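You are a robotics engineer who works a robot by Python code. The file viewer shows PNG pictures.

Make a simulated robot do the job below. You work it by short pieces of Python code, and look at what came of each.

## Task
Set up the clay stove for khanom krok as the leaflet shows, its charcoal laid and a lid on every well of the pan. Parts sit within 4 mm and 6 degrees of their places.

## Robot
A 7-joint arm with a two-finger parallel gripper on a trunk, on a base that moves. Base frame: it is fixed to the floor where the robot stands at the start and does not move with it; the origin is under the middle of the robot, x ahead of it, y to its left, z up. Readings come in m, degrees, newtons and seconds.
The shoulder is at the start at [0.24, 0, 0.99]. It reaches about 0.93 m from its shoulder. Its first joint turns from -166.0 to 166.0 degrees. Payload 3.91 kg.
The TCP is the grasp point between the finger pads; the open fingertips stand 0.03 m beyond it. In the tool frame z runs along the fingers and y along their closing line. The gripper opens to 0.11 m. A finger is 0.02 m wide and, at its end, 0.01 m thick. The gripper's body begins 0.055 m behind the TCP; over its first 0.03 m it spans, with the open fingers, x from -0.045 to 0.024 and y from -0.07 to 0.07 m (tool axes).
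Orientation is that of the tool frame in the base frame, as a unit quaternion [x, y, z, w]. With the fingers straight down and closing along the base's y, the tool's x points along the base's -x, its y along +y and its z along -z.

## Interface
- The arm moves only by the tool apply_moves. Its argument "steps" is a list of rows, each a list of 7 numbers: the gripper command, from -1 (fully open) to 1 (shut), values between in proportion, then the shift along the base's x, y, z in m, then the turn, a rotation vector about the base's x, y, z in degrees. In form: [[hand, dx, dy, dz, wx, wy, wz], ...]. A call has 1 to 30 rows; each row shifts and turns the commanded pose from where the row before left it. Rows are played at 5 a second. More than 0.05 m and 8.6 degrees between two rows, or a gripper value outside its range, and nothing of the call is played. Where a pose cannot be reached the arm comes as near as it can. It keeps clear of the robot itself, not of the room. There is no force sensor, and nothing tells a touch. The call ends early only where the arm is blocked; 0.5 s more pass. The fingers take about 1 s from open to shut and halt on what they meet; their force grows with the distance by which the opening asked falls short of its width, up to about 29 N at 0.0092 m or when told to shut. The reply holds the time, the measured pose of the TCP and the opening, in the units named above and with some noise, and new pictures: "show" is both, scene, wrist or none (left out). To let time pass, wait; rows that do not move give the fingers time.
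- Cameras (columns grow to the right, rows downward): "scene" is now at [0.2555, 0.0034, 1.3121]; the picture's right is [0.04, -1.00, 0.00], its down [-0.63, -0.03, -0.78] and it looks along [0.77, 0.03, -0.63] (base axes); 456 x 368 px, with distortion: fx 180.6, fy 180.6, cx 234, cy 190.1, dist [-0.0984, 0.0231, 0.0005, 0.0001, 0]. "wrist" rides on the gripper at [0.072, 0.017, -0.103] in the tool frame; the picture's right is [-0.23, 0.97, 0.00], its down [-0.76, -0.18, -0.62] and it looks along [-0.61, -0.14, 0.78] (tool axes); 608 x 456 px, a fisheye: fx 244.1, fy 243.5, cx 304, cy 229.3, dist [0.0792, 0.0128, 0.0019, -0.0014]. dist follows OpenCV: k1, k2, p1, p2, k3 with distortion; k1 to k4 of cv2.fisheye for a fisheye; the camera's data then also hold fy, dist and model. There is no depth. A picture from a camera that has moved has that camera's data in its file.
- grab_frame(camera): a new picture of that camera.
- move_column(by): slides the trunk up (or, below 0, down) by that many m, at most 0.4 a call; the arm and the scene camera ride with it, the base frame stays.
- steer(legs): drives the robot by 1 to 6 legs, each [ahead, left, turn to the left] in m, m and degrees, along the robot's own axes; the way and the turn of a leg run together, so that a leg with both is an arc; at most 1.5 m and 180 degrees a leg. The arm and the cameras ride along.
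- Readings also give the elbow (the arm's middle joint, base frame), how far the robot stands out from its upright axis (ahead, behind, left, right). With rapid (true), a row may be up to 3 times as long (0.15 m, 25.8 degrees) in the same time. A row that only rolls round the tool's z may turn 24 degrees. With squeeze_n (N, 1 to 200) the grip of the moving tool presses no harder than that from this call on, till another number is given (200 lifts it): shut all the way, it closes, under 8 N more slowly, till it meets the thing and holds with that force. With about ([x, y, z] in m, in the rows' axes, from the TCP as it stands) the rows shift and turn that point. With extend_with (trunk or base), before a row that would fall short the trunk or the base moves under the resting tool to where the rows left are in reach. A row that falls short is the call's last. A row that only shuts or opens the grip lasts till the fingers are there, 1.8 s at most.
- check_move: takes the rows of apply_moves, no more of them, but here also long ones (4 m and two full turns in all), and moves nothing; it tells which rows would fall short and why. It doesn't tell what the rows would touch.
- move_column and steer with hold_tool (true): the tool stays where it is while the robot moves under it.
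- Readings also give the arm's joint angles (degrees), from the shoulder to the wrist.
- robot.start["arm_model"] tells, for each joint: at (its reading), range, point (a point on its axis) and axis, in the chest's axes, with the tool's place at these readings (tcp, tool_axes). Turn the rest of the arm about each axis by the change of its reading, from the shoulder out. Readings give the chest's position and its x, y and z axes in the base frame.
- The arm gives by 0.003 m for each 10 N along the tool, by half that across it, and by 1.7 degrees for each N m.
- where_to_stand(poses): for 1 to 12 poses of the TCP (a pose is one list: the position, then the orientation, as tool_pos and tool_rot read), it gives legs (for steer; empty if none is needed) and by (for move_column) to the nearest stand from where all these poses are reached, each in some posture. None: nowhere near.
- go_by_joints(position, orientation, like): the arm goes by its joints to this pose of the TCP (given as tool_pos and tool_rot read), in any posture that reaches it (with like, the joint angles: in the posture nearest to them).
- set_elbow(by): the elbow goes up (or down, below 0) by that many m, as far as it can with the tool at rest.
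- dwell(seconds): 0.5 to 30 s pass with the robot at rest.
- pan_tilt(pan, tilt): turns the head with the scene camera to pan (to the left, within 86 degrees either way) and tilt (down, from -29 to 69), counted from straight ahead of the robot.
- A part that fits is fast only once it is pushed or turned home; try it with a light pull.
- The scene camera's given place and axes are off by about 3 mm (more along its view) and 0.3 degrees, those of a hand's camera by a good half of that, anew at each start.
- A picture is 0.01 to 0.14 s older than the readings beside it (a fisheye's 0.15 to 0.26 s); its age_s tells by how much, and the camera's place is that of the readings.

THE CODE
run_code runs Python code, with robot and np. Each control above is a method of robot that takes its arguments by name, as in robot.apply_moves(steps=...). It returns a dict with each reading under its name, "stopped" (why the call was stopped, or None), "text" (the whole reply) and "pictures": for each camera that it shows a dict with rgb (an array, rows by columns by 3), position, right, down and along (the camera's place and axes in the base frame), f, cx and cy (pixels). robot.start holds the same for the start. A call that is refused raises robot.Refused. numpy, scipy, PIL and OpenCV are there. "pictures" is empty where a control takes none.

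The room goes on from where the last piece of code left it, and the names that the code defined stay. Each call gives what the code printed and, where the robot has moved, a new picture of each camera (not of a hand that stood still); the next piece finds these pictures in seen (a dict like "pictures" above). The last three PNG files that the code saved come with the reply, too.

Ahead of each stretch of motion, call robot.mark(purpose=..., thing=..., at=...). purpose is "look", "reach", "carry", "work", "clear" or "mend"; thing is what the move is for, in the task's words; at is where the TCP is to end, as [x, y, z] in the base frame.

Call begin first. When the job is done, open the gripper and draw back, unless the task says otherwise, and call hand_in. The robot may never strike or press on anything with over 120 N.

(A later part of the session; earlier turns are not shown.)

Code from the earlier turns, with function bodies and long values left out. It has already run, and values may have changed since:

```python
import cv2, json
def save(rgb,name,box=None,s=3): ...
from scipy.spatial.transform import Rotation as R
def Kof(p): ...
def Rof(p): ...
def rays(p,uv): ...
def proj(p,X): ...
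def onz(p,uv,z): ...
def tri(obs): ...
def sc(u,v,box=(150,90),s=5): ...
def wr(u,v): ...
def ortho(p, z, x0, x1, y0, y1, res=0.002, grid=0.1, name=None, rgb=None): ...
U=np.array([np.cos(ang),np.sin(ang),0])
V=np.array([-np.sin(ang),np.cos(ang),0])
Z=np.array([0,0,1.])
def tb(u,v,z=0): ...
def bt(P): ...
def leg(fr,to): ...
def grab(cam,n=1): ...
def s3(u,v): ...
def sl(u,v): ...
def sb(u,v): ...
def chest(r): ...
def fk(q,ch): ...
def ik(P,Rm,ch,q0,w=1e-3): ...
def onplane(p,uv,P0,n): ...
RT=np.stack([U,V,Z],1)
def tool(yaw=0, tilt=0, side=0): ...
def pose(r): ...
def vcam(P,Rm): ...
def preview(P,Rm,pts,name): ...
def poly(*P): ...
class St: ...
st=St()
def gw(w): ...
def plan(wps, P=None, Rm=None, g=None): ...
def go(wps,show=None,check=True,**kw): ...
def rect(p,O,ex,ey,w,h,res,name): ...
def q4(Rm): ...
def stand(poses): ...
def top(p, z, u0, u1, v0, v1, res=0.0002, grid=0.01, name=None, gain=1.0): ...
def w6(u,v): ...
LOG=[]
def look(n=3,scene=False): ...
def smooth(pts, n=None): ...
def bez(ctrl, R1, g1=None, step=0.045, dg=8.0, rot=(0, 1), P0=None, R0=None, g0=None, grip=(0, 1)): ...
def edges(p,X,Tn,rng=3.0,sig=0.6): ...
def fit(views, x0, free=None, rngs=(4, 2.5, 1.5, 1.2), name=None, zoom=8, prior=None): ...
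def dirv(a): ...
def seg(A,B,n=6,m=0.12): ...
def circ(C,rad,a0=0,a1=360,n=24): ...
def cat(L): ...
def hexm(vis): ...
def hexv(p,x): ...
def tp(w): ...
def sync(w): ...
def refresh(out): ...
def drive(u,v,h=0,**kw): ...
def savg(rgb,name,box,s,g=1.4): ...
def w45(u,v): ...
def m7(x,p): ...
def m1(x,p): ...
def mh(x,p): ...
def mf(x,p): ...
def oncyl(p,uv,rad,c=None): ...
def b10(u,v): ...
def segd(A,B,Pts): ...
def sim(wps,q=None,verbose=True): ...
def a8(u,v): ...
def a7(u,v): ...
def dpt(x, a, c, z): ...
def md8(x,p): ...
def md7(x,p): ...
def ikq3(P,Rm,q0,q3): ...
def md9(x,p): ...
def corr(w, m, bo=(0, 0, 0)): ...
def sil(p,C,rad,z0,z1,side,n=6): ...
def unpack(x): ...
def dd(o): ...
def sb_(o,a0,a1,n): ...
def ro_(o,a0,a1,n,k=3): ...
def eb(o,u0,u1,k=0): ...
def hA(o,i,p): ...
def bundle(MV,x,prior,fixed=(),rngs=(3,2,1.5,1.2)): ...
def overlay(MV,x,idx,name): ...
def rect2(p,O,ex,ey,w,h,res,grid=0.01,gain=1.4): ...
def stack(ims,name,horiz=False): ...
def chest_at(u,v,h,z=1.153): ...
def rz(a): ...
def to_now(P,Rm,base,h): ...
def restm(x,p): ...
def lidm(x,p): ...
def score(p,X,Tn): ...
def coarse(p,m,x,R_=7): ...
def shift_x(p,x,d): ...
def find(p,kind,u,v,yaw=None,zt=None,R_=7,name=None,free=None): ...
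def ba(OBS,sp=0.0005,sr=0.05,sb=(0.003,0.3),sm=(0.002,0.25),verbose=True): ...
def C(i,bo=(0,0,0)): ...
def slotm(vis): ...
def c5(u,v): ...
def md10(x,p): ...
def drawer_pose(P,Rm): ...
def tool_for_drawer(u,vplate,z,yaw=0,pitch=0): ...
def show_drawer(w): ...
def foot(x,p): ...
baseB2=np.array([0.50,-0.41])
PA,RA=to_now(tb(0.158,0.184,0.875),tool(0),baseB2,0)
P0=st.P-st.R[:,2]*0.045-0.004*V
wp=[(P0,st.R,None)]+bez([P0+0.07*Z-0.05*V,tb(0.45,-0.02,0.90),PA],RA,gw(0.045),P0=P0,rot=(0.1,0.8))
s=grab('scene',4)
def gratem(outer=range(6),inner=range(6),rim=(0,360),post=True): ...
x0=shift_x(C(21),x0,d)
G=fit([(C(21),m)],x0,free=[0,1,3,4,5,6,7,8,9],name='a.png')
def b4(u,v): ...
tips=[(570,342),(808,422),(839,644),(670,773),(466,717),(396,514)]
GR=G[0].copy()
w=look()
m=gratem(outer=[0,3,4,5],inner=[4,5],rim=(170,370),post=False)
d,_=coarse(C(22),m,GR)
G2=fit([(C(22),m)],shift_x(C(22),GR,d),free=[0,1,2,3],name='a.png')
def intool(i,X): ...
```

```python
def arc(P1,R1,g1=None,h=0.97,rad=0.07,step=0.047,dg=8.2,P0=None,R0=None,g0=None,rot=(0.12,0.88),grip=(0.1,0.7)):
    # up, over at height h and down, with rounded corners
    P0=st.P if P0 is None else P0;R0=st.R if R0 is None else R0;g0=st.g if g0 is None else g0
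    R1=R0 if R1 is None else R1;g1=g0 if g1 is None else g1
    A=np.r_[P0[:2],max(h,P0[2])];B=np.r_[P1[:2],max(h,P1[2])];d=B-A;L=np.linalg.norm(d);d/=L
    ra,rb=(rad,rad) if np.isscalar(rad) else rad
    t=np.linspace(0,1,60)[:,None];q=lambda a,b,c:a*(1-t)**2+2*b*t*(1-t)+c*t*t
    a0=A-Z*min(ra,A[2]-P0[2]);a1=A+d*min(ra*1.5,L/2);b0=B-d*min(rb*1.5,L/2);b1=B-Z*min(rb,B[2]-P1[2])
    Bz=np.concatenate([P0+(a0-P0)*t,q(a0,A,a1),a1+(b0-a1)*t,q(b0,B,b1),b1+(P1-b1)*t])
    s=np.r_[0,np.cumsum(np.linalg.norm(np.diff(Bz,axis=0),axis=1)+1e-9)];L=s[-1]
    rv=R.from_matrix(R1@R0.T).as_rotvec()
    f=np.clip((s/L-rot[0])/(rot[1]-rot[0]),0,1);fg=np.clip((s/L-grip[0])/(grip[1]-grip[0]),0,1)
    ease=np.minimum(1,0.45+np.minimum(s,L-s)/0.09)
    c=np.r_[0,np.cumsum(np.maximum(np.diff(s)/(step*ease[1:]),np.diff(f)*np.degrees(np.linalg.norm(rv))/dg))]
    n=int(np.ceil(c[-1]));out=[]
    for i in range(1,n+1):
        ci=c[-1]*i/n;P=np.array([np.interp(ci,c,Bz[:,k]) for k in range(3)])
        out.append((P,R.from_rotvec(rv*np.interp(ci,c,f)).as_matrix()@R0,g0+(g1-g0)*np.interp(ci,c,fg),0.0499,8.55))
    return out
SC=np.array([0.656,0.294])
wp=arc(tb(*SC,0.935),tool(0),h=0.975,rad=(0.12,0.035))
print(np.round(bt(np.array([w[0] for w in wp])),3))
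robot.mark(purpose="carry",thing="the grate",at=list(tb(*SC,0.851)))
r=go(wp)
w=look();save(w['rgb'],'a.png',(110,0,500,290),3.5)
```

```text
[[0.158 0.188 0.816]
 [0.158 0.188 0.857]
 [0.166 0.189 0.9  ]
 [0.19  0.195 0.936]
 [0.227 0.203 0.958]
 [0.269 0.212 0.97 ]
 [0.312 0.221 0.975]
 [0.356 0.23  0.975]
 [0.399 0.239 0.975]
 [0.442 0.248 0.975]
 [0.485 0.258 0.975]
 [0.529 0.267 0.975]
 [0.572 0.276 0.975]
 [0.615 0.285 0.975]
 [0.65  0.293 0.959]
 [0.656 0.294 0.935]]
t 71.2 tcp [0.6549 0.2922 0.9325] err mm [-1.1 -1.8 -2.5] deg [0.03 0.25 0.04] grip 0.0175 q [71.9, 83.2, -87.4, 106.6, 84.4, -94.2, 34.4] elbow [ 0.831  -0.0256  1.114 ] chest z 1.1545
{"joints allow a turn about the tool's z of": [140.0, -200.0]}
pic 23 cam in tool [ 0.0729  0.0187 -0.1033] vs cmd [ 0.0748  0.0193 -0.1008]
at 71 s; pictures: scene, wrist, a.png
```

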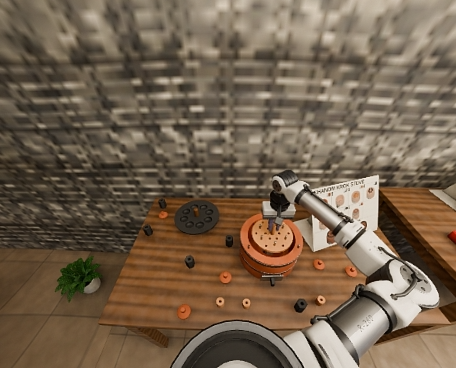

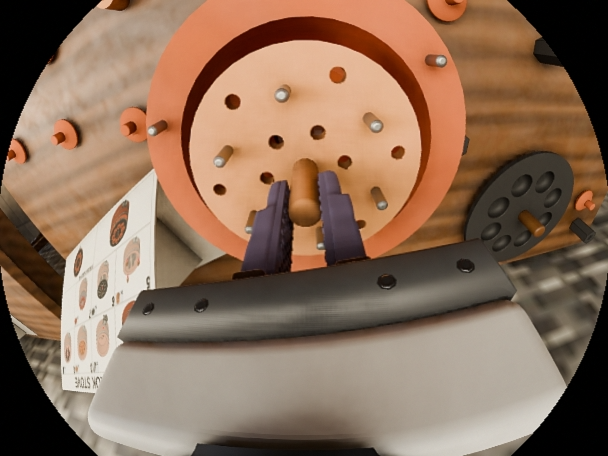

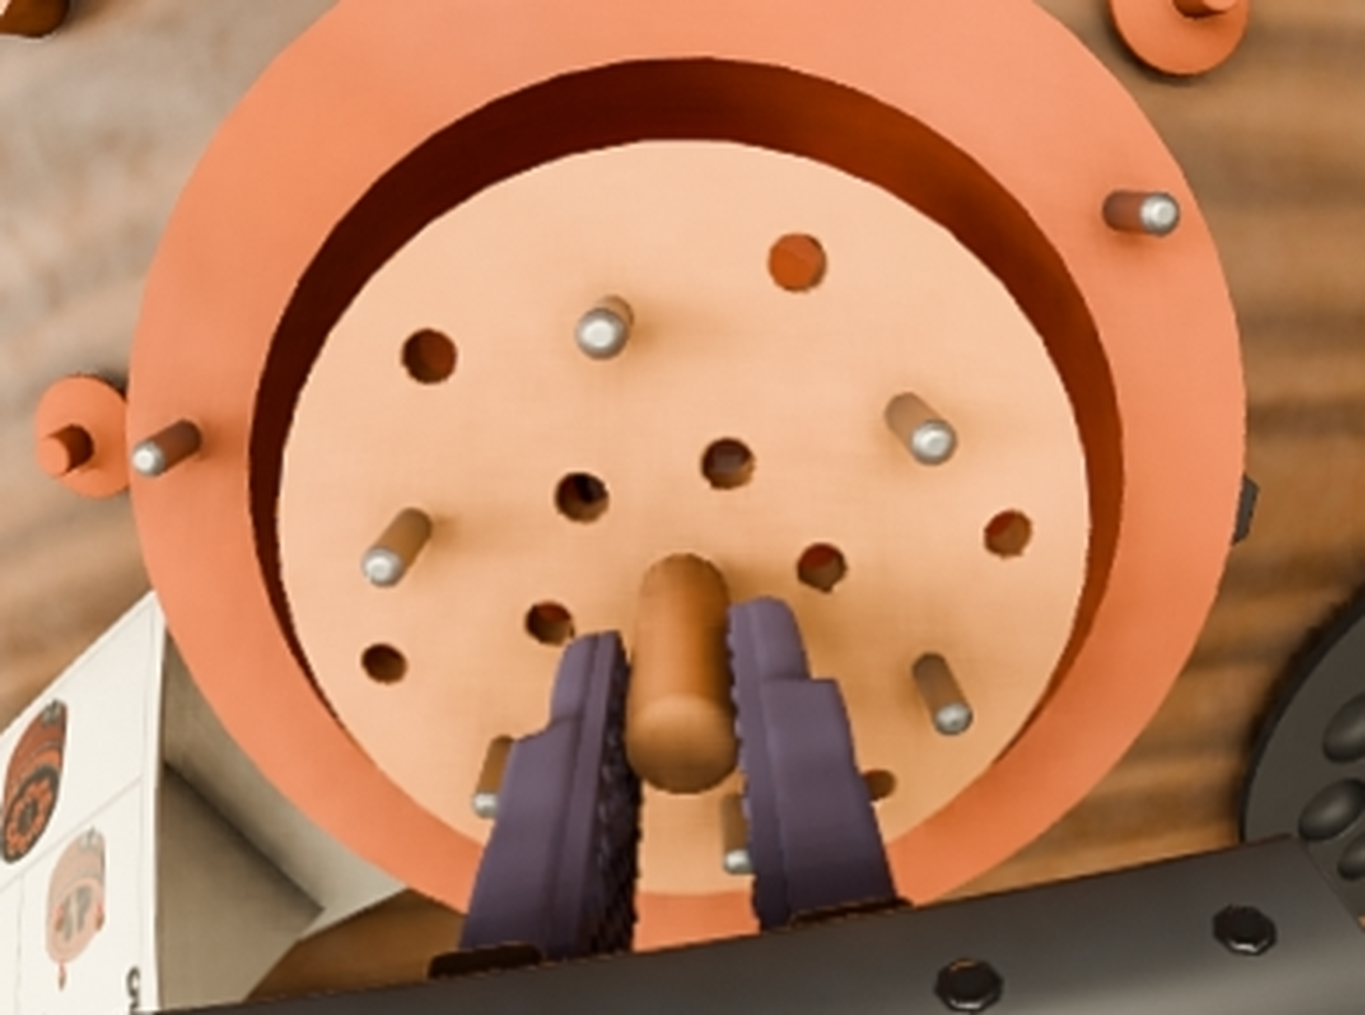

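```python
RO,RI=0.128,0.0977
def rimm(arcs_o,arcs_i):
    def m(x,p):
        return cat([circ(tb(*x[:3]),x[3],a,b_,max(4,int((b_-a)/5))) for a,b_ in arcs_o]+[circ(tb(*x[:3]),x[4],a,b_,max(4,int((b_-a)/5))) for a,b_ in arcs_i])
    return m
m=rimm([(-50,40),(130,235)],[(170,375)])
x0=[*SC,0.8615,RO,RI];d,_=coarse(C(23),m,x0);x0=shift_x(C(23),x0,d)
A=fit([(C(23),m)],x0,free=[0,1,2,4],name='a.png');print(A)
P,Rm=tp(LOG[23]);g0=GR.copy();g0[:3]=bt(P+Rm@np.array([0,0,0.0538]));g0[3]=0
G3=fit([(C(23),gratem(outer=[0,3,4,5],inner=[4,5],rim=(170,370),post=False))],g0,free=[0,1,2,3]);print(G3,intool(23,tb(*G3[0][:3])))
Q=bt(onz(C(23),[sc(1158,213,(110,0),3.5),sc(148,457,(110,0),3.5)],A[0][2]+0.016));print(Q,np.degrees(np.arctan2(*(Q[1]-Q[0])[1::-1])),np.linalg.norm(Q[1]-Q[0]))
# seat depth: floor circle and rim in pictures 7 and 12
def seat7(x,p): return cat([circ(tb(*x[:3]),RO,62,130,14),circ(tb(*x[:3]),RI,65,110,10),circ(tb(*x[:3]),RI,175,215,10),circ(tb(x[0],x[1],x[3]),x[4],-40,130,30)])
def seat12(x,p): return cat([circ(tb(*x[:3]),RO,45,175,24),circ(tb(*x[:3]),RI,45,100,10),circ(tb(x[0],x[1],x[3]),x[4],30,160,30)])
for i,m in ((7,seat7),(12,seat12)):
    print(fit([(C(i),m)],[0.652,0.293,0.8615,0.785,0.0875],rngs=(6,4,2,1.2),name='b.png'))
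```

```text
(array([0.6513, 0.2905, 0.861 , 0.128 , 0.0978]), 0.1, 78)
(array([ 0.6525,  0.2911,  0.8789, -0.0138,  0.0828,  0.028 ,  0.0659,  0.0048,  0.0521,  0.0081]), 0.19, 96) [0.     0.0002 0.0538]
[[0.5535 0.2339 0.877 ]
 [0.749  0.2334 0.877 ]] -0.15124979793417948 0.1955156455872297
(array([0.651 , 0.2924, 0.8615, 0.7914, 0.0843]), 0.1, 64)
(array([0.6515, 0.2912, 0.8628, 0.79  , 0.0865]), 0.13, 58)
at 71 s; pictures: a.png, b.png
```

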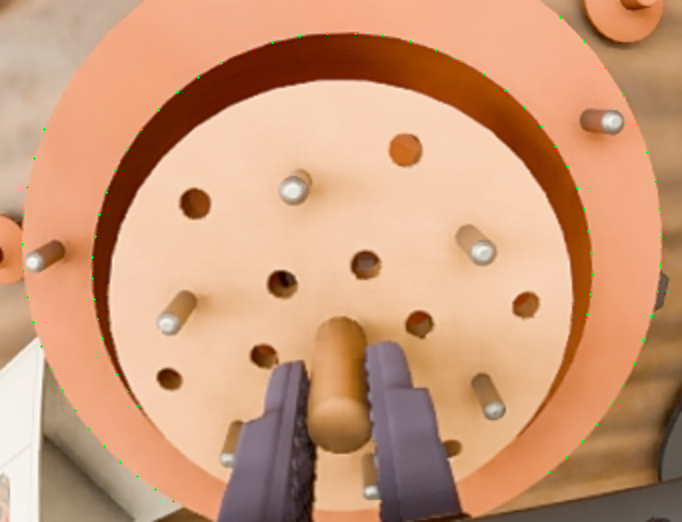

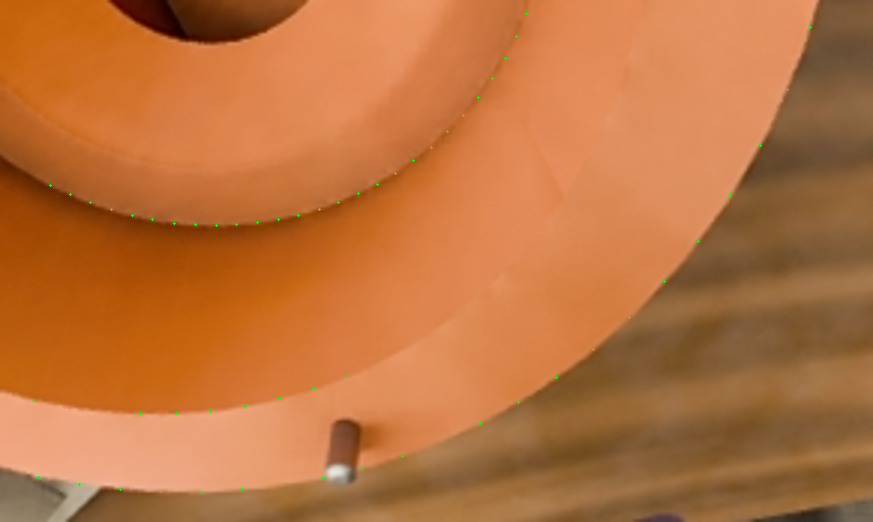

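```python
dP=-0.0012*U-0.0006*V
r=go([(st.P+dP-0.03*Z,None,None,0.03),(st.P+dP-0.066*Z,None,None,0.018),(st.P+dP-0.078*Z,None,None,0.006)])
w=look()
m=rimm([(-20,25),(150,200)],[(-35,35),(145,215)])
x0=A[0].copy();d,_=coarse(C(24),m,x0);x0=shift_x(C(24),x0,d)
A2=fit([(C(24),m)],x0,free=[0,1,2],name='a.png');print(A2)
P,Rm=tp(LOG[24]);g0=GR.copy();g0[:3]=bt(P+Rm@np.array([0,0,0.0538]));g0[3]=0
G3=fit([(C(24),gratem(outer=[0,3,4,5],inner=[4,5],rim=(170,370),post=False))],g0,free=[0,1,2,3]);print(G3,intool(24,tb(*G3[0][:3])),G3[0][:3]-A2[0][:3])
```

```text
t 72.9 tcp [0.6534 0.2909 0.8572] err mm [-1.4 -2.5  0.2] deg [-0.03  0.16 -0.06] grip 0.0175 q [72.1, 78.0, -94.1, 105.0, 77.5, -89.1, 33.5] elbow [ 0.8225 -0.0271  1.075 ] chest z 1.1525
{"joints allow a turn about the tool's z of": [150.0, -200.0]}
pic 24 cam in tool [ 0.0715  0.0177 -0.1037] vs cmd [ 0.0739  0.0188 -0.104 ]
(array([0.6515, 0.2914, 0.8622, 0.128 , 0.0978]), 0.09, 40)
(array([ 0.6528,  0.2913,  0.8041, -0.0678,  0.0828,  0.028 ,  0.0659,  0.0048,  0.0521,  0.0081]), 0.2, 96) [0.     0.0001 0.0538] [ 0.0013 -0.0001 -0.0581]
at 73 s; pictures: scene, wrist, a.png
```

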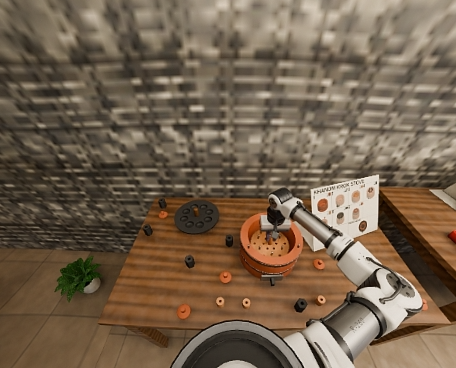

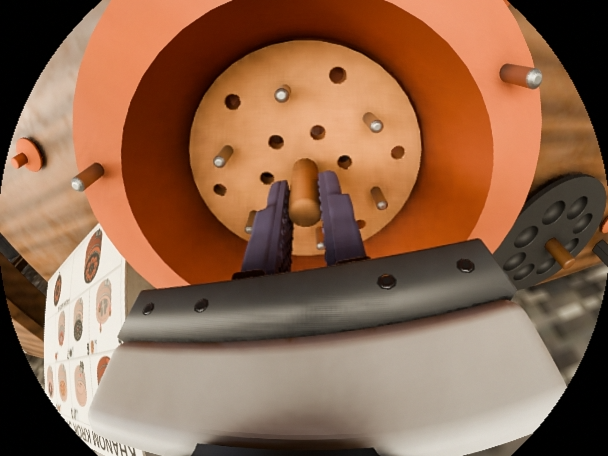

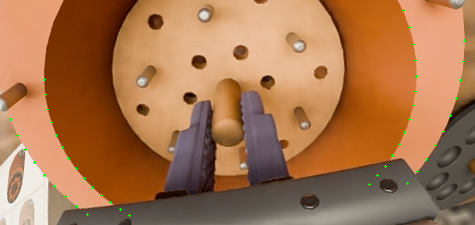

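```python
r=go([(st.P-0.001*U-0.0025*Z,None,None)])
w=look()
m=rimm([(-20,10),(150,200)],[(-35,35),(145,215)])
A2=fit([(C(25),m)],A2[0],free=[0,1,2]);print(A2)
G3=fit([(C(25),gratem(outer=[0,3,4,5],inner=[4,5],rim=(170,370),post=False))],G3[0],free=[0,1,2,3]);print(G3,intool(25,tb(*G3[0][:3])),G3[0][:3]-A2[0][:3])
```

```text
t 73.3 tcp [0.653  0.2909 0.8572] err mm [-0.8 -2.5  2.7] deg [-0.03  0.16 -0.06] grip 0.0175 q [72.0, 78.0, -94.1, 105.0, 77.4, -89.1, 33.6] elbow [ 0.8239 -0.0284  1.0768] chest z 1.1526
{"joints allow a turn about the tool's z of": [150.0, -200.0]}
pic 25 cam in tool [ 0.0704  0.0173 -0.1047] vs cmd [ 0.0728  0.018  -0.1075]
(array([0.6512, 0.2928, 0.8633, 0.128 , 0.0978]), 0.11, 37)
(array([0.6521, 0.2927, 0.8051, 0.0325, 0.0828, 0.028 , 0.0659, 0.0048, 0.0521, 0.0081]), 0.19, 96) [-0.      0.0002  0.0539] [ 0.0009 -0.0001 -0.0582]
at 73 s; pictures: scene, wrist
```

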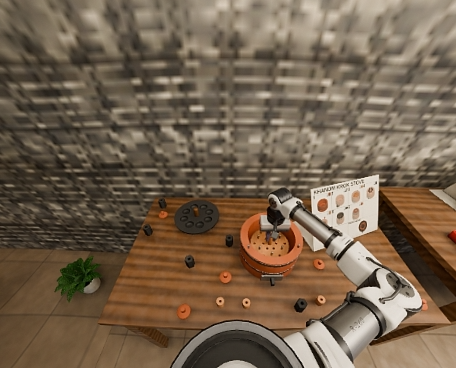

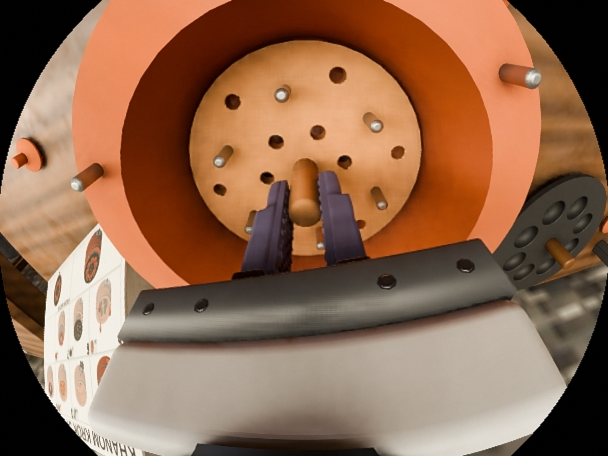

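```python
def K(i):
    # picture i placed by the commanded position (the readings' positions are noisy) and the measured turn
    w=LOG[i];c=C(i);P,Rm=tp(w);c['position']=c['position']-P+w['cmd'][0];return c
def ktool(i,X): return tp(LOG[i])[1].T@(X-LOG[i]['cmd'][0])
def coalm(p,x,skip=()):
    m0=hexv(p,[x[0],x[1],x[2],x[3],0.0187,x[2]-0.05])[1]
    return lambda y,p:m0([y[0],y[1],y[2],y[3],0.0187,y[2]-0.05],p)
def fit_coal(p,x,R_=7,name=None,yaws=(0,)):
    best=None
    for da in yaws:
        y=np.array(x,float);y[3]+=da;d,s=coarse(p,coalm(p,y),y,R_)
        if best is None or s>best[0]: best=(s,shift_x(p,y,d))
    x=best[1];x=fit([(p,coalm(p,x))],x,rngs=(3,2,1.5))[0]
    return fit([(p,coalm(p,x))],x,rngs=(1.5,1.2),name=name)
def last(): return len(LOG)-1
DEPTH=0.020
def coal_grip(x,yaw,tilt):
    Rm=tool(yaw,tilt);mid=tb(x[0],x[1],x[2]-DEPTH/2);return mid-Rm[:,2]*(0.03-DEPTH/2),Rm
robot.mark(purpose="clear",thing="the grate",at=list(st.P+0.08*Z))
r=go([(st.P+0.003*Z,None,gw(0.036))])
w=look()
G4=fit([(C(26),gratem(outer=[0,3,4,5],inner=[4,5],rim=(170,370),post=False))],G3[0],free=[0,1,2,3]);A3=fit([(C(26),rimm([(-20,10),(150,200)],[(-35,35),(145,215)]))],A2[0],free=[0,1,2]);print(G4,G4[0][:3]-A3[0][:3])
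GK=fit([(K(26),gratem(outer=[0,3,4,5],inner=[4,5],rim=(170,370),post=False))],shift_x(K(26),G4[0],coarse(K(26),gratem(outer=[0,3,4,5],inner=[4,5],rim=(170,370),post=False),G4[0])[0]),free=[0,1,2,3])[0];print('grate, commanded frame',GK)
OFF=np.array([GK[0]-0.652,GK[1]-0.2925]);print(OFF)
xc=np.array([0.4745+OFF[0],0.344+OFF[1],0.7735,52.5]);Pg,Rg=coal_grip(xc,52.5,-10)
wp=arc(Pg+0.055*Z-0.008*dirv(-17),Rg,gw(0.052),h=0.94,rad=(0.03,0.04),grip=(0.3,0.7),rot=(0.2,0.8))
print(np.round(bt(np.array([w[0] for w in wp])),3))
robot.mark(purpose="reach",thing="charcoal piece 1",at=list(Pg))
r=go(wp);w=look()
X=fit_coal(K(last()),xc,name='a.png');print(X)
```

```text
t 74.0 tcp [0.6516 0.2911 0.8561] err mm [-2.2 -2.3 -1.4] deg [-0.03  0.16  0.04] grip 0.0356 q [72.1, 77.9, -94.2, 105.2, 77.3, -89.1, 33.8] elbow [ 0.823  -0.0287  1.0729] chest z 1.1523
{"joints allow a turn about the tool's z of": [150.0, -200.0]}
pic 26 cam in tool [ 0.0722  0.0164 -0.1048] vs cmd [ 0.0744  0.0183 -0.1035]
(array([ 0.6527,  0.2911,  0.8044, -0.023 ,  0.0828,  0.028 ,  0.0659,  0.0048,  0.0521,  0.0081]), 0.2, 96) [-0.0001 -0.0006 -0.0581]
grate, commanded frame [ 0.6539  0.2936  0.8039 -0.0092  0.0828  0.028   0.0659  0.0048  0.0521  0.0081]
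[0.0019 0.0011]
[[0.654 0.293 0.884]
 [0.651 0.294 0.924]
 [0.625 0.302 0.939]
 [0.596 0.311 0.94 ]
 [0.567 0.319 0.94 ]
 [0.538 0.328 0.94 ]
 [0.509 0.337 0.939]
 [0.481 0.345 0.93 ]
 [0.466 0.349 0.904]
 [0.466 0.35  0.864]
 [0.466 0.35  0.838]]
t 76.8 tcp [0.4641 0.3463 0.8342] err mm [-1.9 -3.2 -4. ] deg [-0.2   0.12 -0.02] grip 0.0523 q [39.8, 80.3, -97.5, 91.2, 80.4, -92.8, 0.2] elbow [0.7011 0.1251 1.0899] chest z 1.1525
{"joints allow a turn about the tool's z of": [180.0, -170.0]}
pic 27 cam in tool [ 0.0726  0.0153 -0.1033] vs cmd [ 0.0723  0.0186 -0.0994]
(array([ 0.4759,  0.3455,  0.7756, 51.7476]), 0.17, 49)
at 77 s; pictures: scene, wrist, a.png
```

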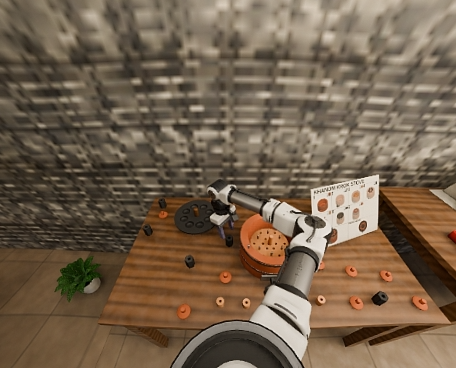

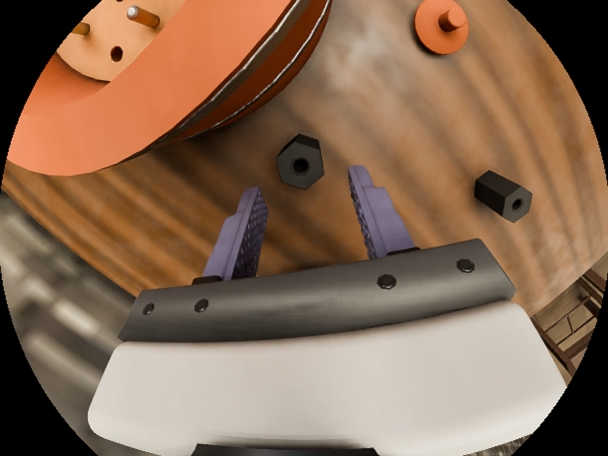

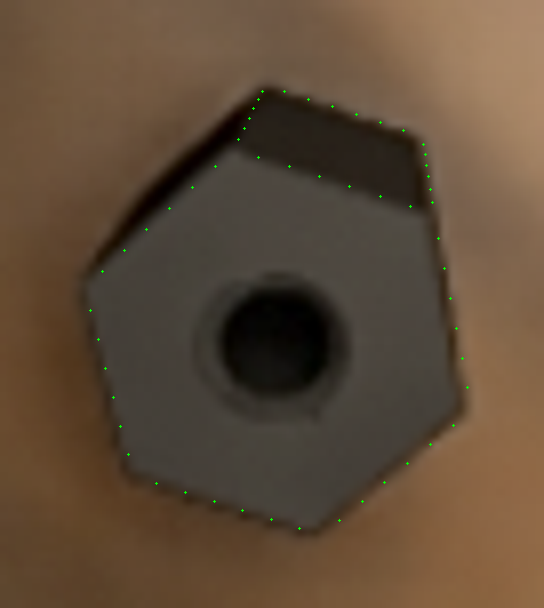

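```python
def grab_coal(x,yaw,tilt,name='a.png'):
    Pg,Rg=coal_grip(x,yaw,tilt)
    go([(Pg+0.022*Z,Rg,None,0.04),(Pg,Rg,None,0.022),(None,None,1.0)],squeeze_n=15)
    look();i=last();X=fit_coal(K(i),x,R_=5,name=name);t=ktool(i,tb(*X[0][:3]));print('held',X,'top in tool',t)
    return t,X[0][3]-yaw
HELD,dyaw=grab_coal(X[0],X[0][3],-10)
```

```text
t 79.1 tcp [0.4716 0.3433 0.7819] err mm [-1.5 -4.4 -3.4] deg [-0.01  0.29  0.06] grip 0.0327 q [40.0, 76.1, -101.2, 88.4, 76.2, -88.6, -0.5] elbow [0.6968 0.1222 1.0644] chest z 1.1556
{"joints allow a turn about the tool's z of": [190.0, -170.0]}
pic 28 cam in tool [ 0.0709  0.0159 -0.104 ] vs cmd [ 0.0723  0.0198 -0.1002]
held (array([ 0.4763,  0.3449,  0.7765, 51.0077]), 0.19, 55) top in tool [0.0026 0.0003 0.0094]
at 79 s; pictures: scene, wrist, a.png
```

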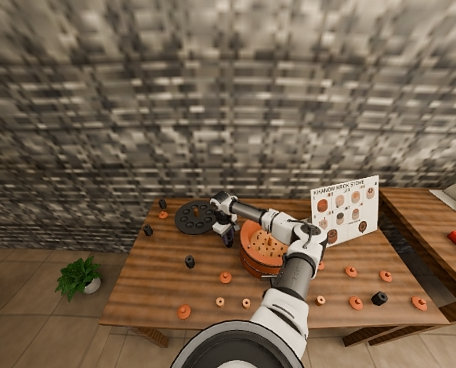

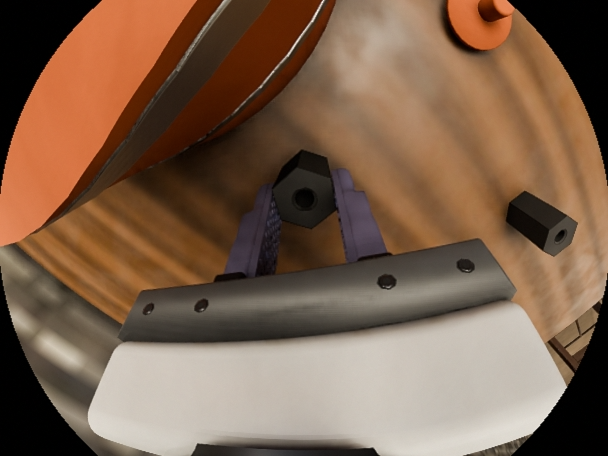

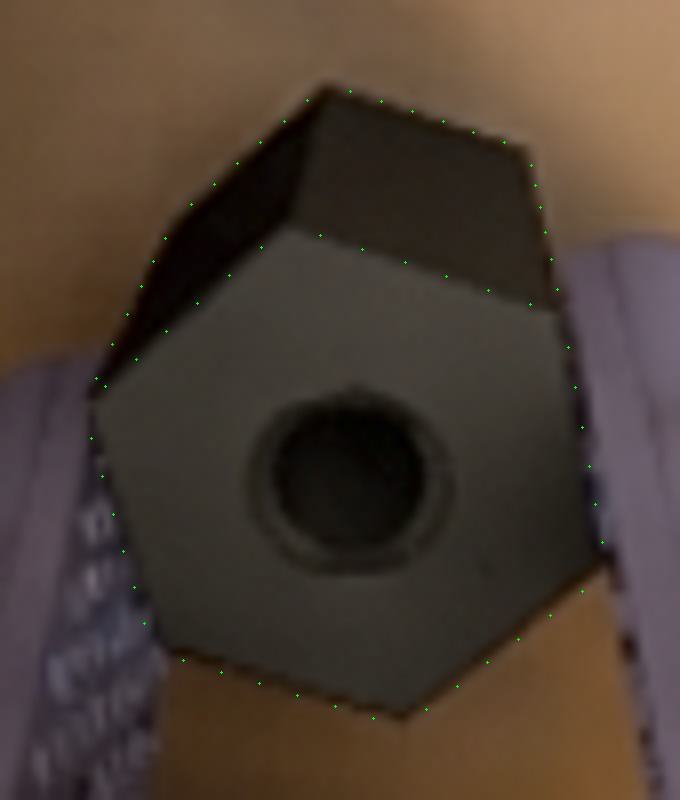

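```python
PINR=0.055;PINH=0.020
class Held: pass
H=Held()
def hold(t,length):
    Rm=tp(LOG[last()])[1];H.top=t;H.ax=Rm.T@(-Z);H.len=length;H.bot=t+H.ax*length
hold(HELD,0.05)
def pinpos(g,a): return tb(g[0],g[1],g[2])+PINR*dirv(a+g[3])
def pose_bottom(B,Rm): return B-Rm@H.bot
def visible(p,X,blockers=()):
    # not behind the gripper, the held piece, the post or placed pieces
    uv=proj(p,X);ok=(uv[:,1]<np.interp(uv[:,0],[0,140,300,480,608],[292,286,266,236,230]))&(np.hypot(uv[:,0]-304,uv[:,1]-229)<298)&(uv[:,1]>3)
    for poly_ in blockers:
        hull=cv2.convexHull(np.float32(poly_))
        ok&=np.array([cv2.pointPolygonTest(hull,(float(a),float(b_)),True)<-2.0 for a,b_ in uv])
    return ok
def finger_polys(i):
    w=LOG[i];P,Rm=tp(w);c=C(i);hw=w['r']['grip_width']/2;out=[]
    for s in (1,-1):
        pts=[(x,s*(hw+y),z) for x in(-.0115,.0115) for y,z in((-.001,.031),(.011,.031),(-.001,-.055),(.017,.014),(.026,-.055))]
        out.append(proj(c,P+np.array(pts)@Rm.T))
    return out
def cyl_poly(p,B,rad,h): return proj(p,np.r_[circ(B,rad,n=12)[0],circ(B+h*Z,rad,n=12)[0]])
PLACED=[]
def fit_grate(i,g,extra=(),name=None,R_=9):
    p=K(i);full=gratem(post=False,rim=None)
    def model(g):
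        X,Tn=full(g,p);Xr,Tr=circ(tb(*g[:3]),g[4],n=72);Xp,Tp=circ(tb(g[0],g[1],g[2]+g[8]),g[9],n=16)
        bl=finger_polys(i)+list(extra)+[cyl_poly(p,pinpos(g,a),0.0195,0.05) for a in PLACED]
        bl2=bl+[cyl_poly(p,tb(*g[:3]),0.009,0.052)]+[cyl_poly(p,pinpos(g,a),0.0035,0.021) for a in range(30,360,60)]
        def inmouth(X):
            d=X-p['position'];Q=bt(p['position']+d*((g[2]+0.058-p['position'][2])/d[:,2])[:,None]);return np.hypot(Q[:,0]-g[0],Q[:,1]-g[1])<0.094
        k1=visible(p,X,bl2)&inmouth(X);k2=visible(p,Xr,bl2)&inmouth(Xr)
        Xi=circ(tb(g[0],g[1],g[2]+0.0581),0.0978,n=72)[0];Xo=circ(tb(g[0],g[1],g[2]+0.0581),0.128,n=72)[0]
        bl3=bl+[cyl_poly(p,tb(g[0],g[1],g[2]+0.058)+0.113*dirv(a),0.005,0.02) for a in (90,210,330)]
        k3=visible(p,Xi,bl3)
        def m(x,p):
            A=full(x,p);B=circ(tb(*x[:3]),x[4],n=72);return np.r_[A[0][k1],B[0][k2]],np.r_[A[1][k1],B[1][k2]]
        return m
    g=np.array(g,float);d,_=coarse(p,model(g),g,R_);g=shift_x(p,g,d)
    g=fit([(p,model(g))],g,free=[0,1,2,3],rngs=(3,2))[0]
    return fit([(p,model(g))],g,free=[0,1,2,3],rngs=(1.5,1.2),name=name)
def held_poly(i,rad=0.0195):
    P,Rm=tp(LOG[i]);return cyl_poly(C(i),P+Rm@H.bot,rad,H.len)
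def check_coal(a,yaw,name='a.png'):
    i=last();G=fit_grate(i,GK,[held_poly(i)],name=name)
    P=LOG[i]['cmd'][0];Rm=tp(LOG[i])[1];x=np.r_[bt(P+Rm@H.top),yaw];X=fit_coal(K(i),x,R_=2)
    bot=P+Rm@H.bot;e=(bot-pinpos(G[0],a))@RT
    print('grate',G[0][:4],G[1:],'| coal in tool',ktool(i,tb(*X[0][:3])),'yaw %.1f'%X[0][3],'lean',np.round(np.degrees((Rm@H.ax)@RT)[:2],1),'| bottom - pin foot, mm',np.round(e*1000,1))
    return G[0],e
a=90;yaw=30;Rp=tool(yaw,-10)
Pp=pose_bottom(pinpos(GK,a)+(PINH+0.008)*Z,Rp)
wp=arc(Pp,Rp,h=0.957,rad=(0.03,0.025),rot=(0.35,0.85));print(np.round(bt(np.array([w[0] for w in wp])),3))
robot.mark(purpose="carry",thing="charcoal piece 1, onto the grate's back pin",at=list(Pp-0.028*Z))
r=go(wp);look();g,e=check_coal(a,yaw)
```

```text
[[0.473 0.348 0.811]
 [0.473 0.348 0.852]
 [0.473 0.348 0.895]
 [0.475 0.348 0.938]
 [0.512 0.349 0.957]
 [0.555 0.35  0.957]
 [0.599 0.351 0.957]
 [0.642 0.352 0.951]
 [0.652 0.352 0.916]
 [0.652 0.352 0.891]]
t 81.6 tcp [0.65   0.352  0.8889] err mm [-2.  -0.5 -1.8] deg [ 0.15  0.04 -0.14] grip 0.0327 q [57.2, 86.6, -95.6, 87.0, 86.9, -94.2, 0.4] elbow [0.7822 0.0567 1.1286] chest z 1.1543
{"joints allow a turn about the tool's z of": [170.0, -170.0]}
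pic 29 cam in tool [ 0.0724  0.0175 -0.1039] vs cmd [ 0.0718  0.0197 -0.1019]
grate [0.6529 0.2921 0.8045 0.016 ] (0.12, 157) | coal in tool [0.0025 0.0002 0.0097] yaw 28.9 lean [-0.  -0.1] | bottom - pin foot, mm [ 0.9  1.5 27.4]
at 82 s; pictures: scene, wrist, a.png
```

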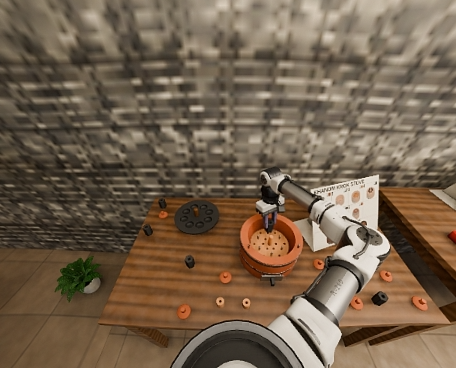

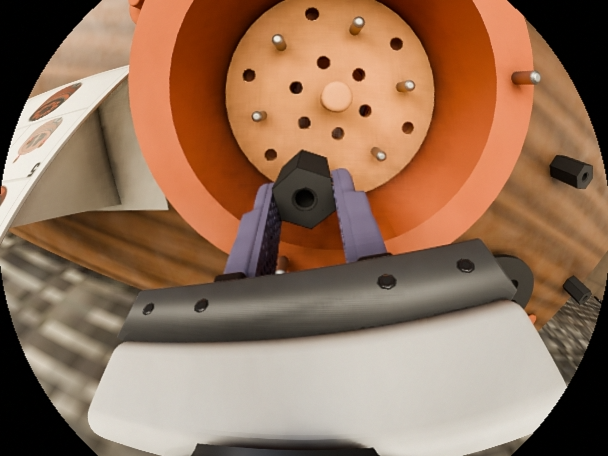

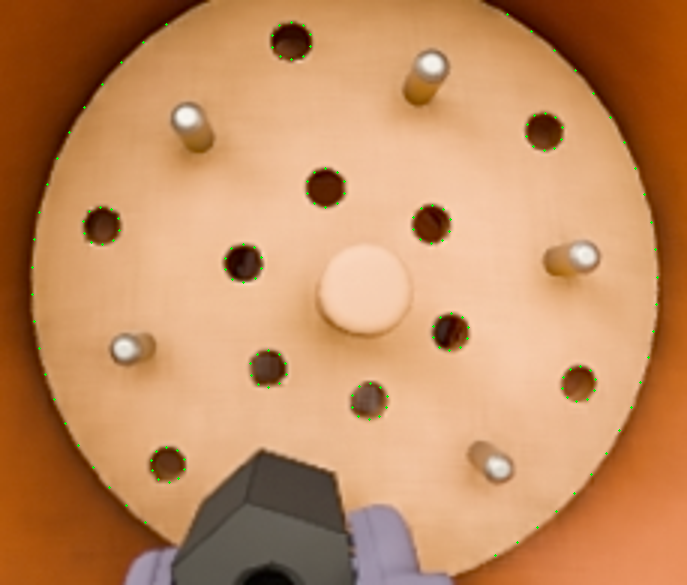

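```python
def lower(e,press=0.001,turn=0.0):
    d=-(e[0]*U+e[1]*V);P=st.P+d;Rm=rz(turn)@st.R
    if turn: P=P+st.R@H.bot-Rm@H.bot
    return go([(P-0.003*Z,Rm,None),(P-(e[2]+press)*Z,Rm,None,0.007)])
r=lower(e,turn=0.5);look();g,e=check_coal(a,yaw)
```

```text
t 82.8 tcp [0.6492 0.3491 0.8643] err mm [-1.8 -1.9  2. ] deg [-0.12  0.05 -0.16] grip 0.0327 q [56.8, 84.7, -97.6, 86.3, 85.2, -92.2, -0.1] elbow [0.7796 0.0576 1.1184] chest z 1.1557
{"joints allow a turn about the tool's z of": [180.0, -170.0]}
pic 30 cam in tool [ 0.0719  0.0165 -0.1041] vs cmd [ 0.0728  0.019  -0.1061]
grate [0.6531 0.2928 0.8011 0.0391] (0.19, 147) | coal in tool [0.0028 0.0003 0.0092] yaw 28.8 lean [ 0.  -0.2] | bottom - pin foot, mm [-0.1 -0.8  2.4]
at 83 s; pictures: scene, wrist, a.png
```

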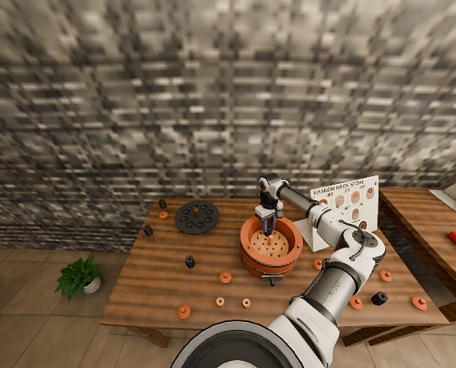

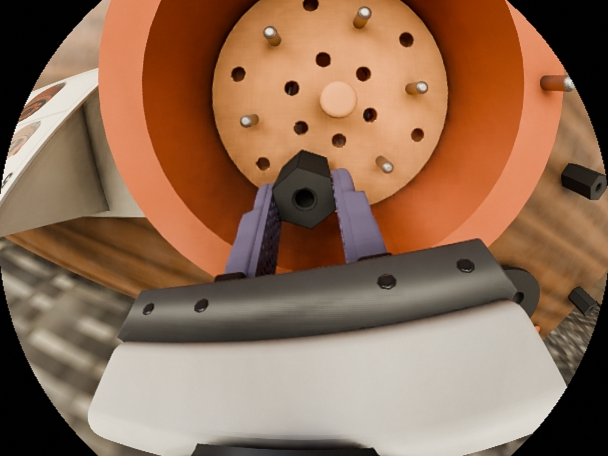

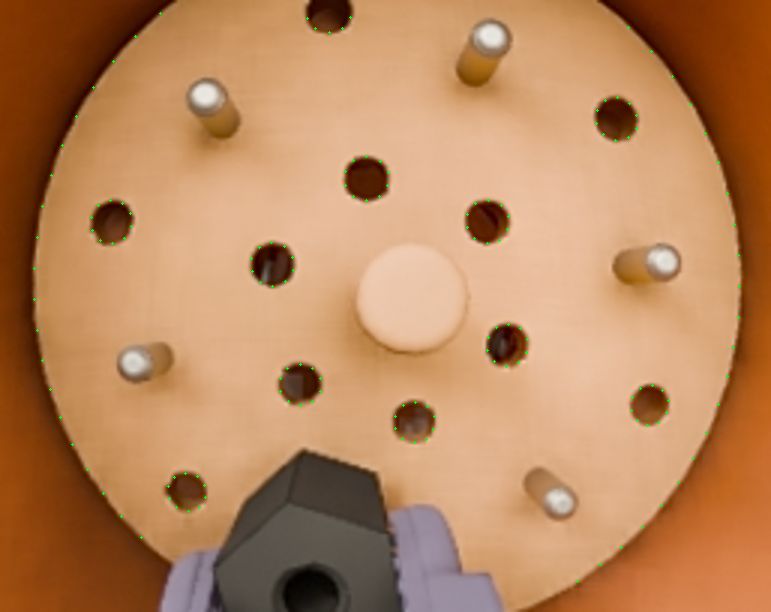

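```python
r=go([(st.P-0.003*Z+0.0004*V,None,None)]);look();g,e=check_coal(a,yaw)
```

```text
t 83.3 tcp [0.6495 0.3497 0.8642] err mm [-1.6 -1.7  4.9] deg [-0.12  0.05 -0.16] grip 0.0325 q [56.8, 84.6, -97.6, 86.1, 85.2, -92.2, -0.3] elbow [0.7795 0.0554 1.12  ] chest z 1.1557
{"joints allow a turn about the tool's z of": [180.0, -170.0]}
pic 31 cam in tool [ 0.0715  0.016  -0.1033] vs cmd [ 0.0728  0.0182 -0.1082]
grate [0.6532 0.2929 0.7986 0.1007] (0.19, 148) | coal in tool [0.0029 0.0004 0.009 ] yaw 29.3 lean [ 0.1 -0.2] | bottom - pin foot, mm [-0.1 -0.5  1.9]
at 83 s; pictures: scene, wrist, a.png
```

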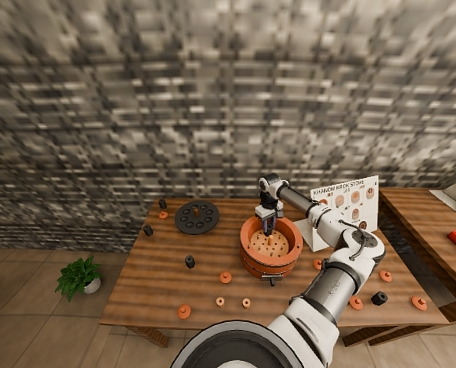

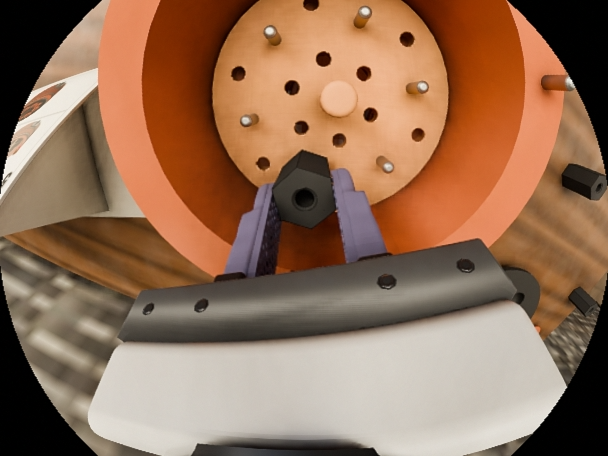

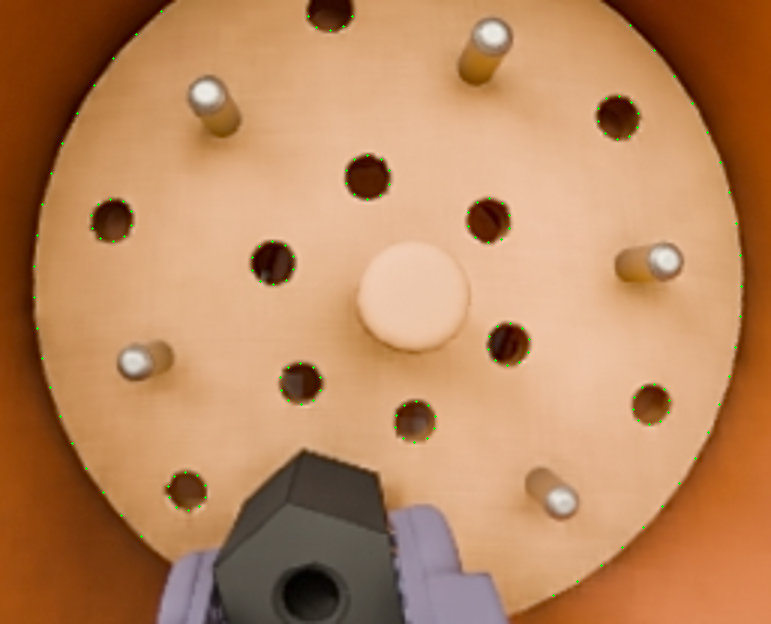

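```python
CRAD=0.0191
def coalm(p,x,skip=()):
    m0=hexv(p,[x[0],x[1],x[2],x[3],CRAD,x[2]-0.05])[1]
    return lambda y,p:m0([y[0],y[1],y[2],y[3],CRAD,y[2]-0.05],p)
X=fit_coal(K(31),np.r_[bt(pinpos(g,90))+[0,0,0.05],30],R_=3);print(X,bt(pinpos(g,90)))
def release(w=0.041,ease=0.003):
    return go([(st.P+ease*Z,None,gw(w)),(None,None,None)])
robot.mark(purpose="clear",thing="charcoal piece 1",at=list(st.P+0.06*Z))
release(ease=0.005);look();PLACED.append(90)
G=fit_grate(last(),GK);X=fit_coal(K(last()),np.r_[bt(pinpos(G[0],90))+[0,0,0.05],30],R_=3,name='b.png');print(G,X,(X[0][:3]-bt(pinpos(G[0],90)))*1000)
GK[:3]=[0.6531,0.2925,0.8042]
def to_coal(x,yaw,tilt,label,h=0.94,hover=0.055):
    Pg,Rg=coal_grip(x,yaw,tilt)
    robot.mark(purpose="reach",thing=label,at=list(Pg))
    go(arc(Pg+hover*Z,Rg,gw(0.052),h=h,rad=(0.025,0.07),grip=(0.3,0.7),rot=(0.2,0.85)));look()
    X=fit_coal(K(last()),np.r_[x[:3],yaw],name='a.png',yaws=(-6,0,6));print(X);return X[0]
xc=to_coal([0.3085,0.2358,0.7735],-9,0,"charcoal piece 2")
```

```text
(array([ 0.6528,  0.3482,  0.8484, 29.2373]), 0.21, 44) [0.6531 0.3479 0.7986]
t 84.2 tcp [0.649  0.3503 0.8609] err mm [-2.  -1.1 -3.4] deg [-0.12  0.05 -0.16] grip 0.0408 q [56.9, 84.5, -97.6, 86.3, 85.0, -92.2, -0.1] elbow [0.7799 0.0566 1.1153] chest z 1.1557
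{"joints allow a turn about the tool's z of": [180.0, -170.0]}
pic 32 cam in tool [ 0.0732  0.0157 -0.1056] vs cmd [ 0.0724  0.018  -0.1024]
(array([0.6529, 0.2927, 0.806 , 0.0336, 0.0828, 0.028 , 0.0659, 0.0048, 0.0521, 0.0081]), 0.2, 146) (array([ 0.6526,  0.3482,  0.8535, 29.8066]), 0.1, 48) [-0.2507  0.5025 47.5041]
t 87.2 tcp [0.3077 0.2338 0.8359] err mm [-0.8 -2.  -2.6] deg [ 0.07  0.09 -0.28] grip 0.0516 q [31.8, 80.8, -100.9, 112.2, 77.2, -83.4, 91.3] elbow [0.657  0.1489 1.0873] chest z 1.1524
{"joints allow a turn about the tool's z of": [90.0, -260.0]}
pic 33 cam in tool [ 0.0719  0.0174 -0.1039] vs cmd [ 0.074   0.018  -0.1013]
(array([ 0.3092,  0.2373,  0.7739, -8.8788]), 0.17, 58)
at 87 s; pictures: scene, wrist, b.png, a.png
```

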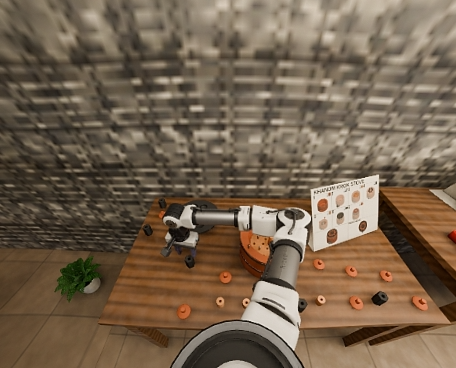

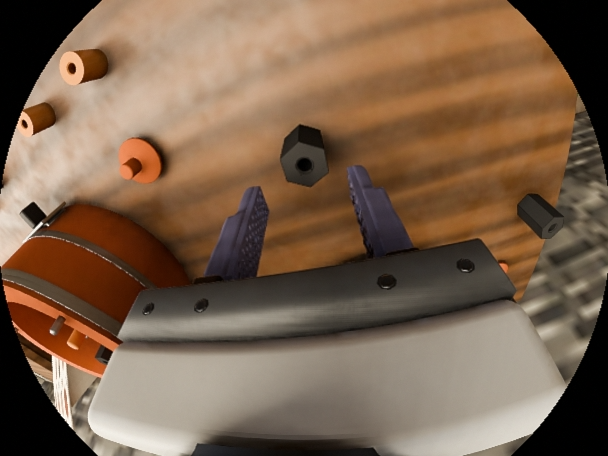

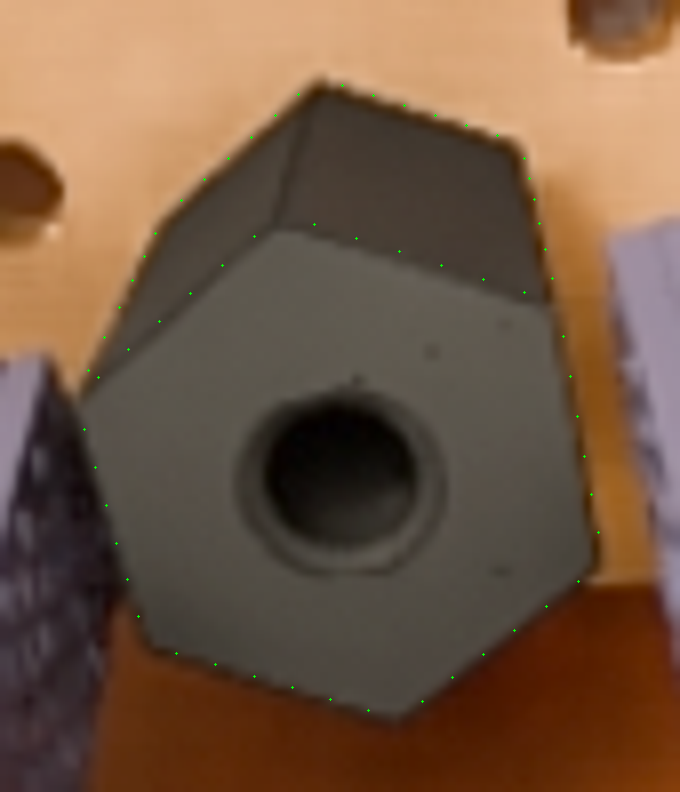

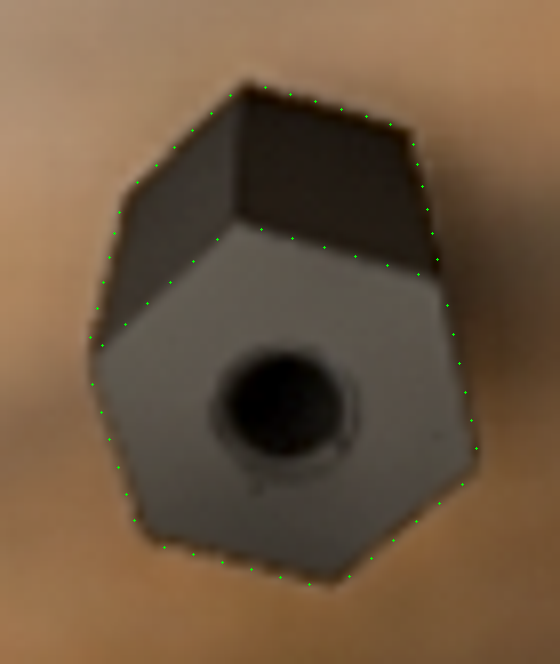

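```python
CRAD=0.0189
def coal_over(xc,tilt,a,yaw,label,h=0.957,r0=0.09):
    t,_=grab_coal(xc,xc[3],tilt,name='b.png');hold(t,0.05)
    Rp=tool(yaw,tilt);Pp=pose_bottom(pinpos(GK,a)+(PINH+0.008)*Z,Rp)
    robot.mark(purpose="carry",thing=label,at=list(Pp-0.028*Z))
    go(arc(Pp,Rp,h=h,rad=(r0,0.025),rot=(0.2,0.85)));look();return check_coal(a,yaw)
xc=fit_coal(K(33),xc)[0]
a,yaw=270,-30
g,e=coal_over(xc,0,a,yaw,"charcoal piece 2, onto the grate's front pin")
```

```text
t 89.3 tcp [0.3094 0.2366 0.7845] err mm [ 0.5 -0.  -0.8] deg [ 0.07  0.09 -0.2 ] grip 0.0323 q [31.4, 76.5, -105.2, 108.8, 72.0, -80.3, 90.0] elbow [0.6508 0.1447 1.059 ] chest z 1.1524
{"joints allow a turn about the tool's z of": [100.0, -260.0]}
pic 34 cam in tool [ 0.0741  0.0187 -0.1032] vs cmd [ 0.0741  0.0183 -0.1024]
held (array([  0.3086,   0.2363,   0.773 , -10.5912]), 0.31, 60) top in tool [0.0005 0.0002 0.0124]
t 92.3 tcp [0.6516 0.2382 0.893 ] err mm [-1.8  0.3 -1.6] deg [ 0.33  0.14 -0.03] grip 0.0323 q [79.4, 84.1, -95.0, 116.8, 82.4, -87.9, 68.0] elbow [ 0.8449 -0.0715  1.1146] chest z 1.153
{"joints allow a turn about the tool's z of": [110.0, -240.0]}
pic 35 cam in tool [ 0.072   0.0183 -0.1038] vs cmd [ 0.0731  0.0195 -0.102 ]
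grate [0.6541 0.2915 0.8011 0.0124] (0.1, 95) | coal in tool [0.0001 0.0001 0.013 ] yaw -30.7 lean [-0.   0.1] | bottom - pin foot, mm [-1.1  1.3 31.1]
at 92 s; pictures: scene, wrist, b.png, a.png
```

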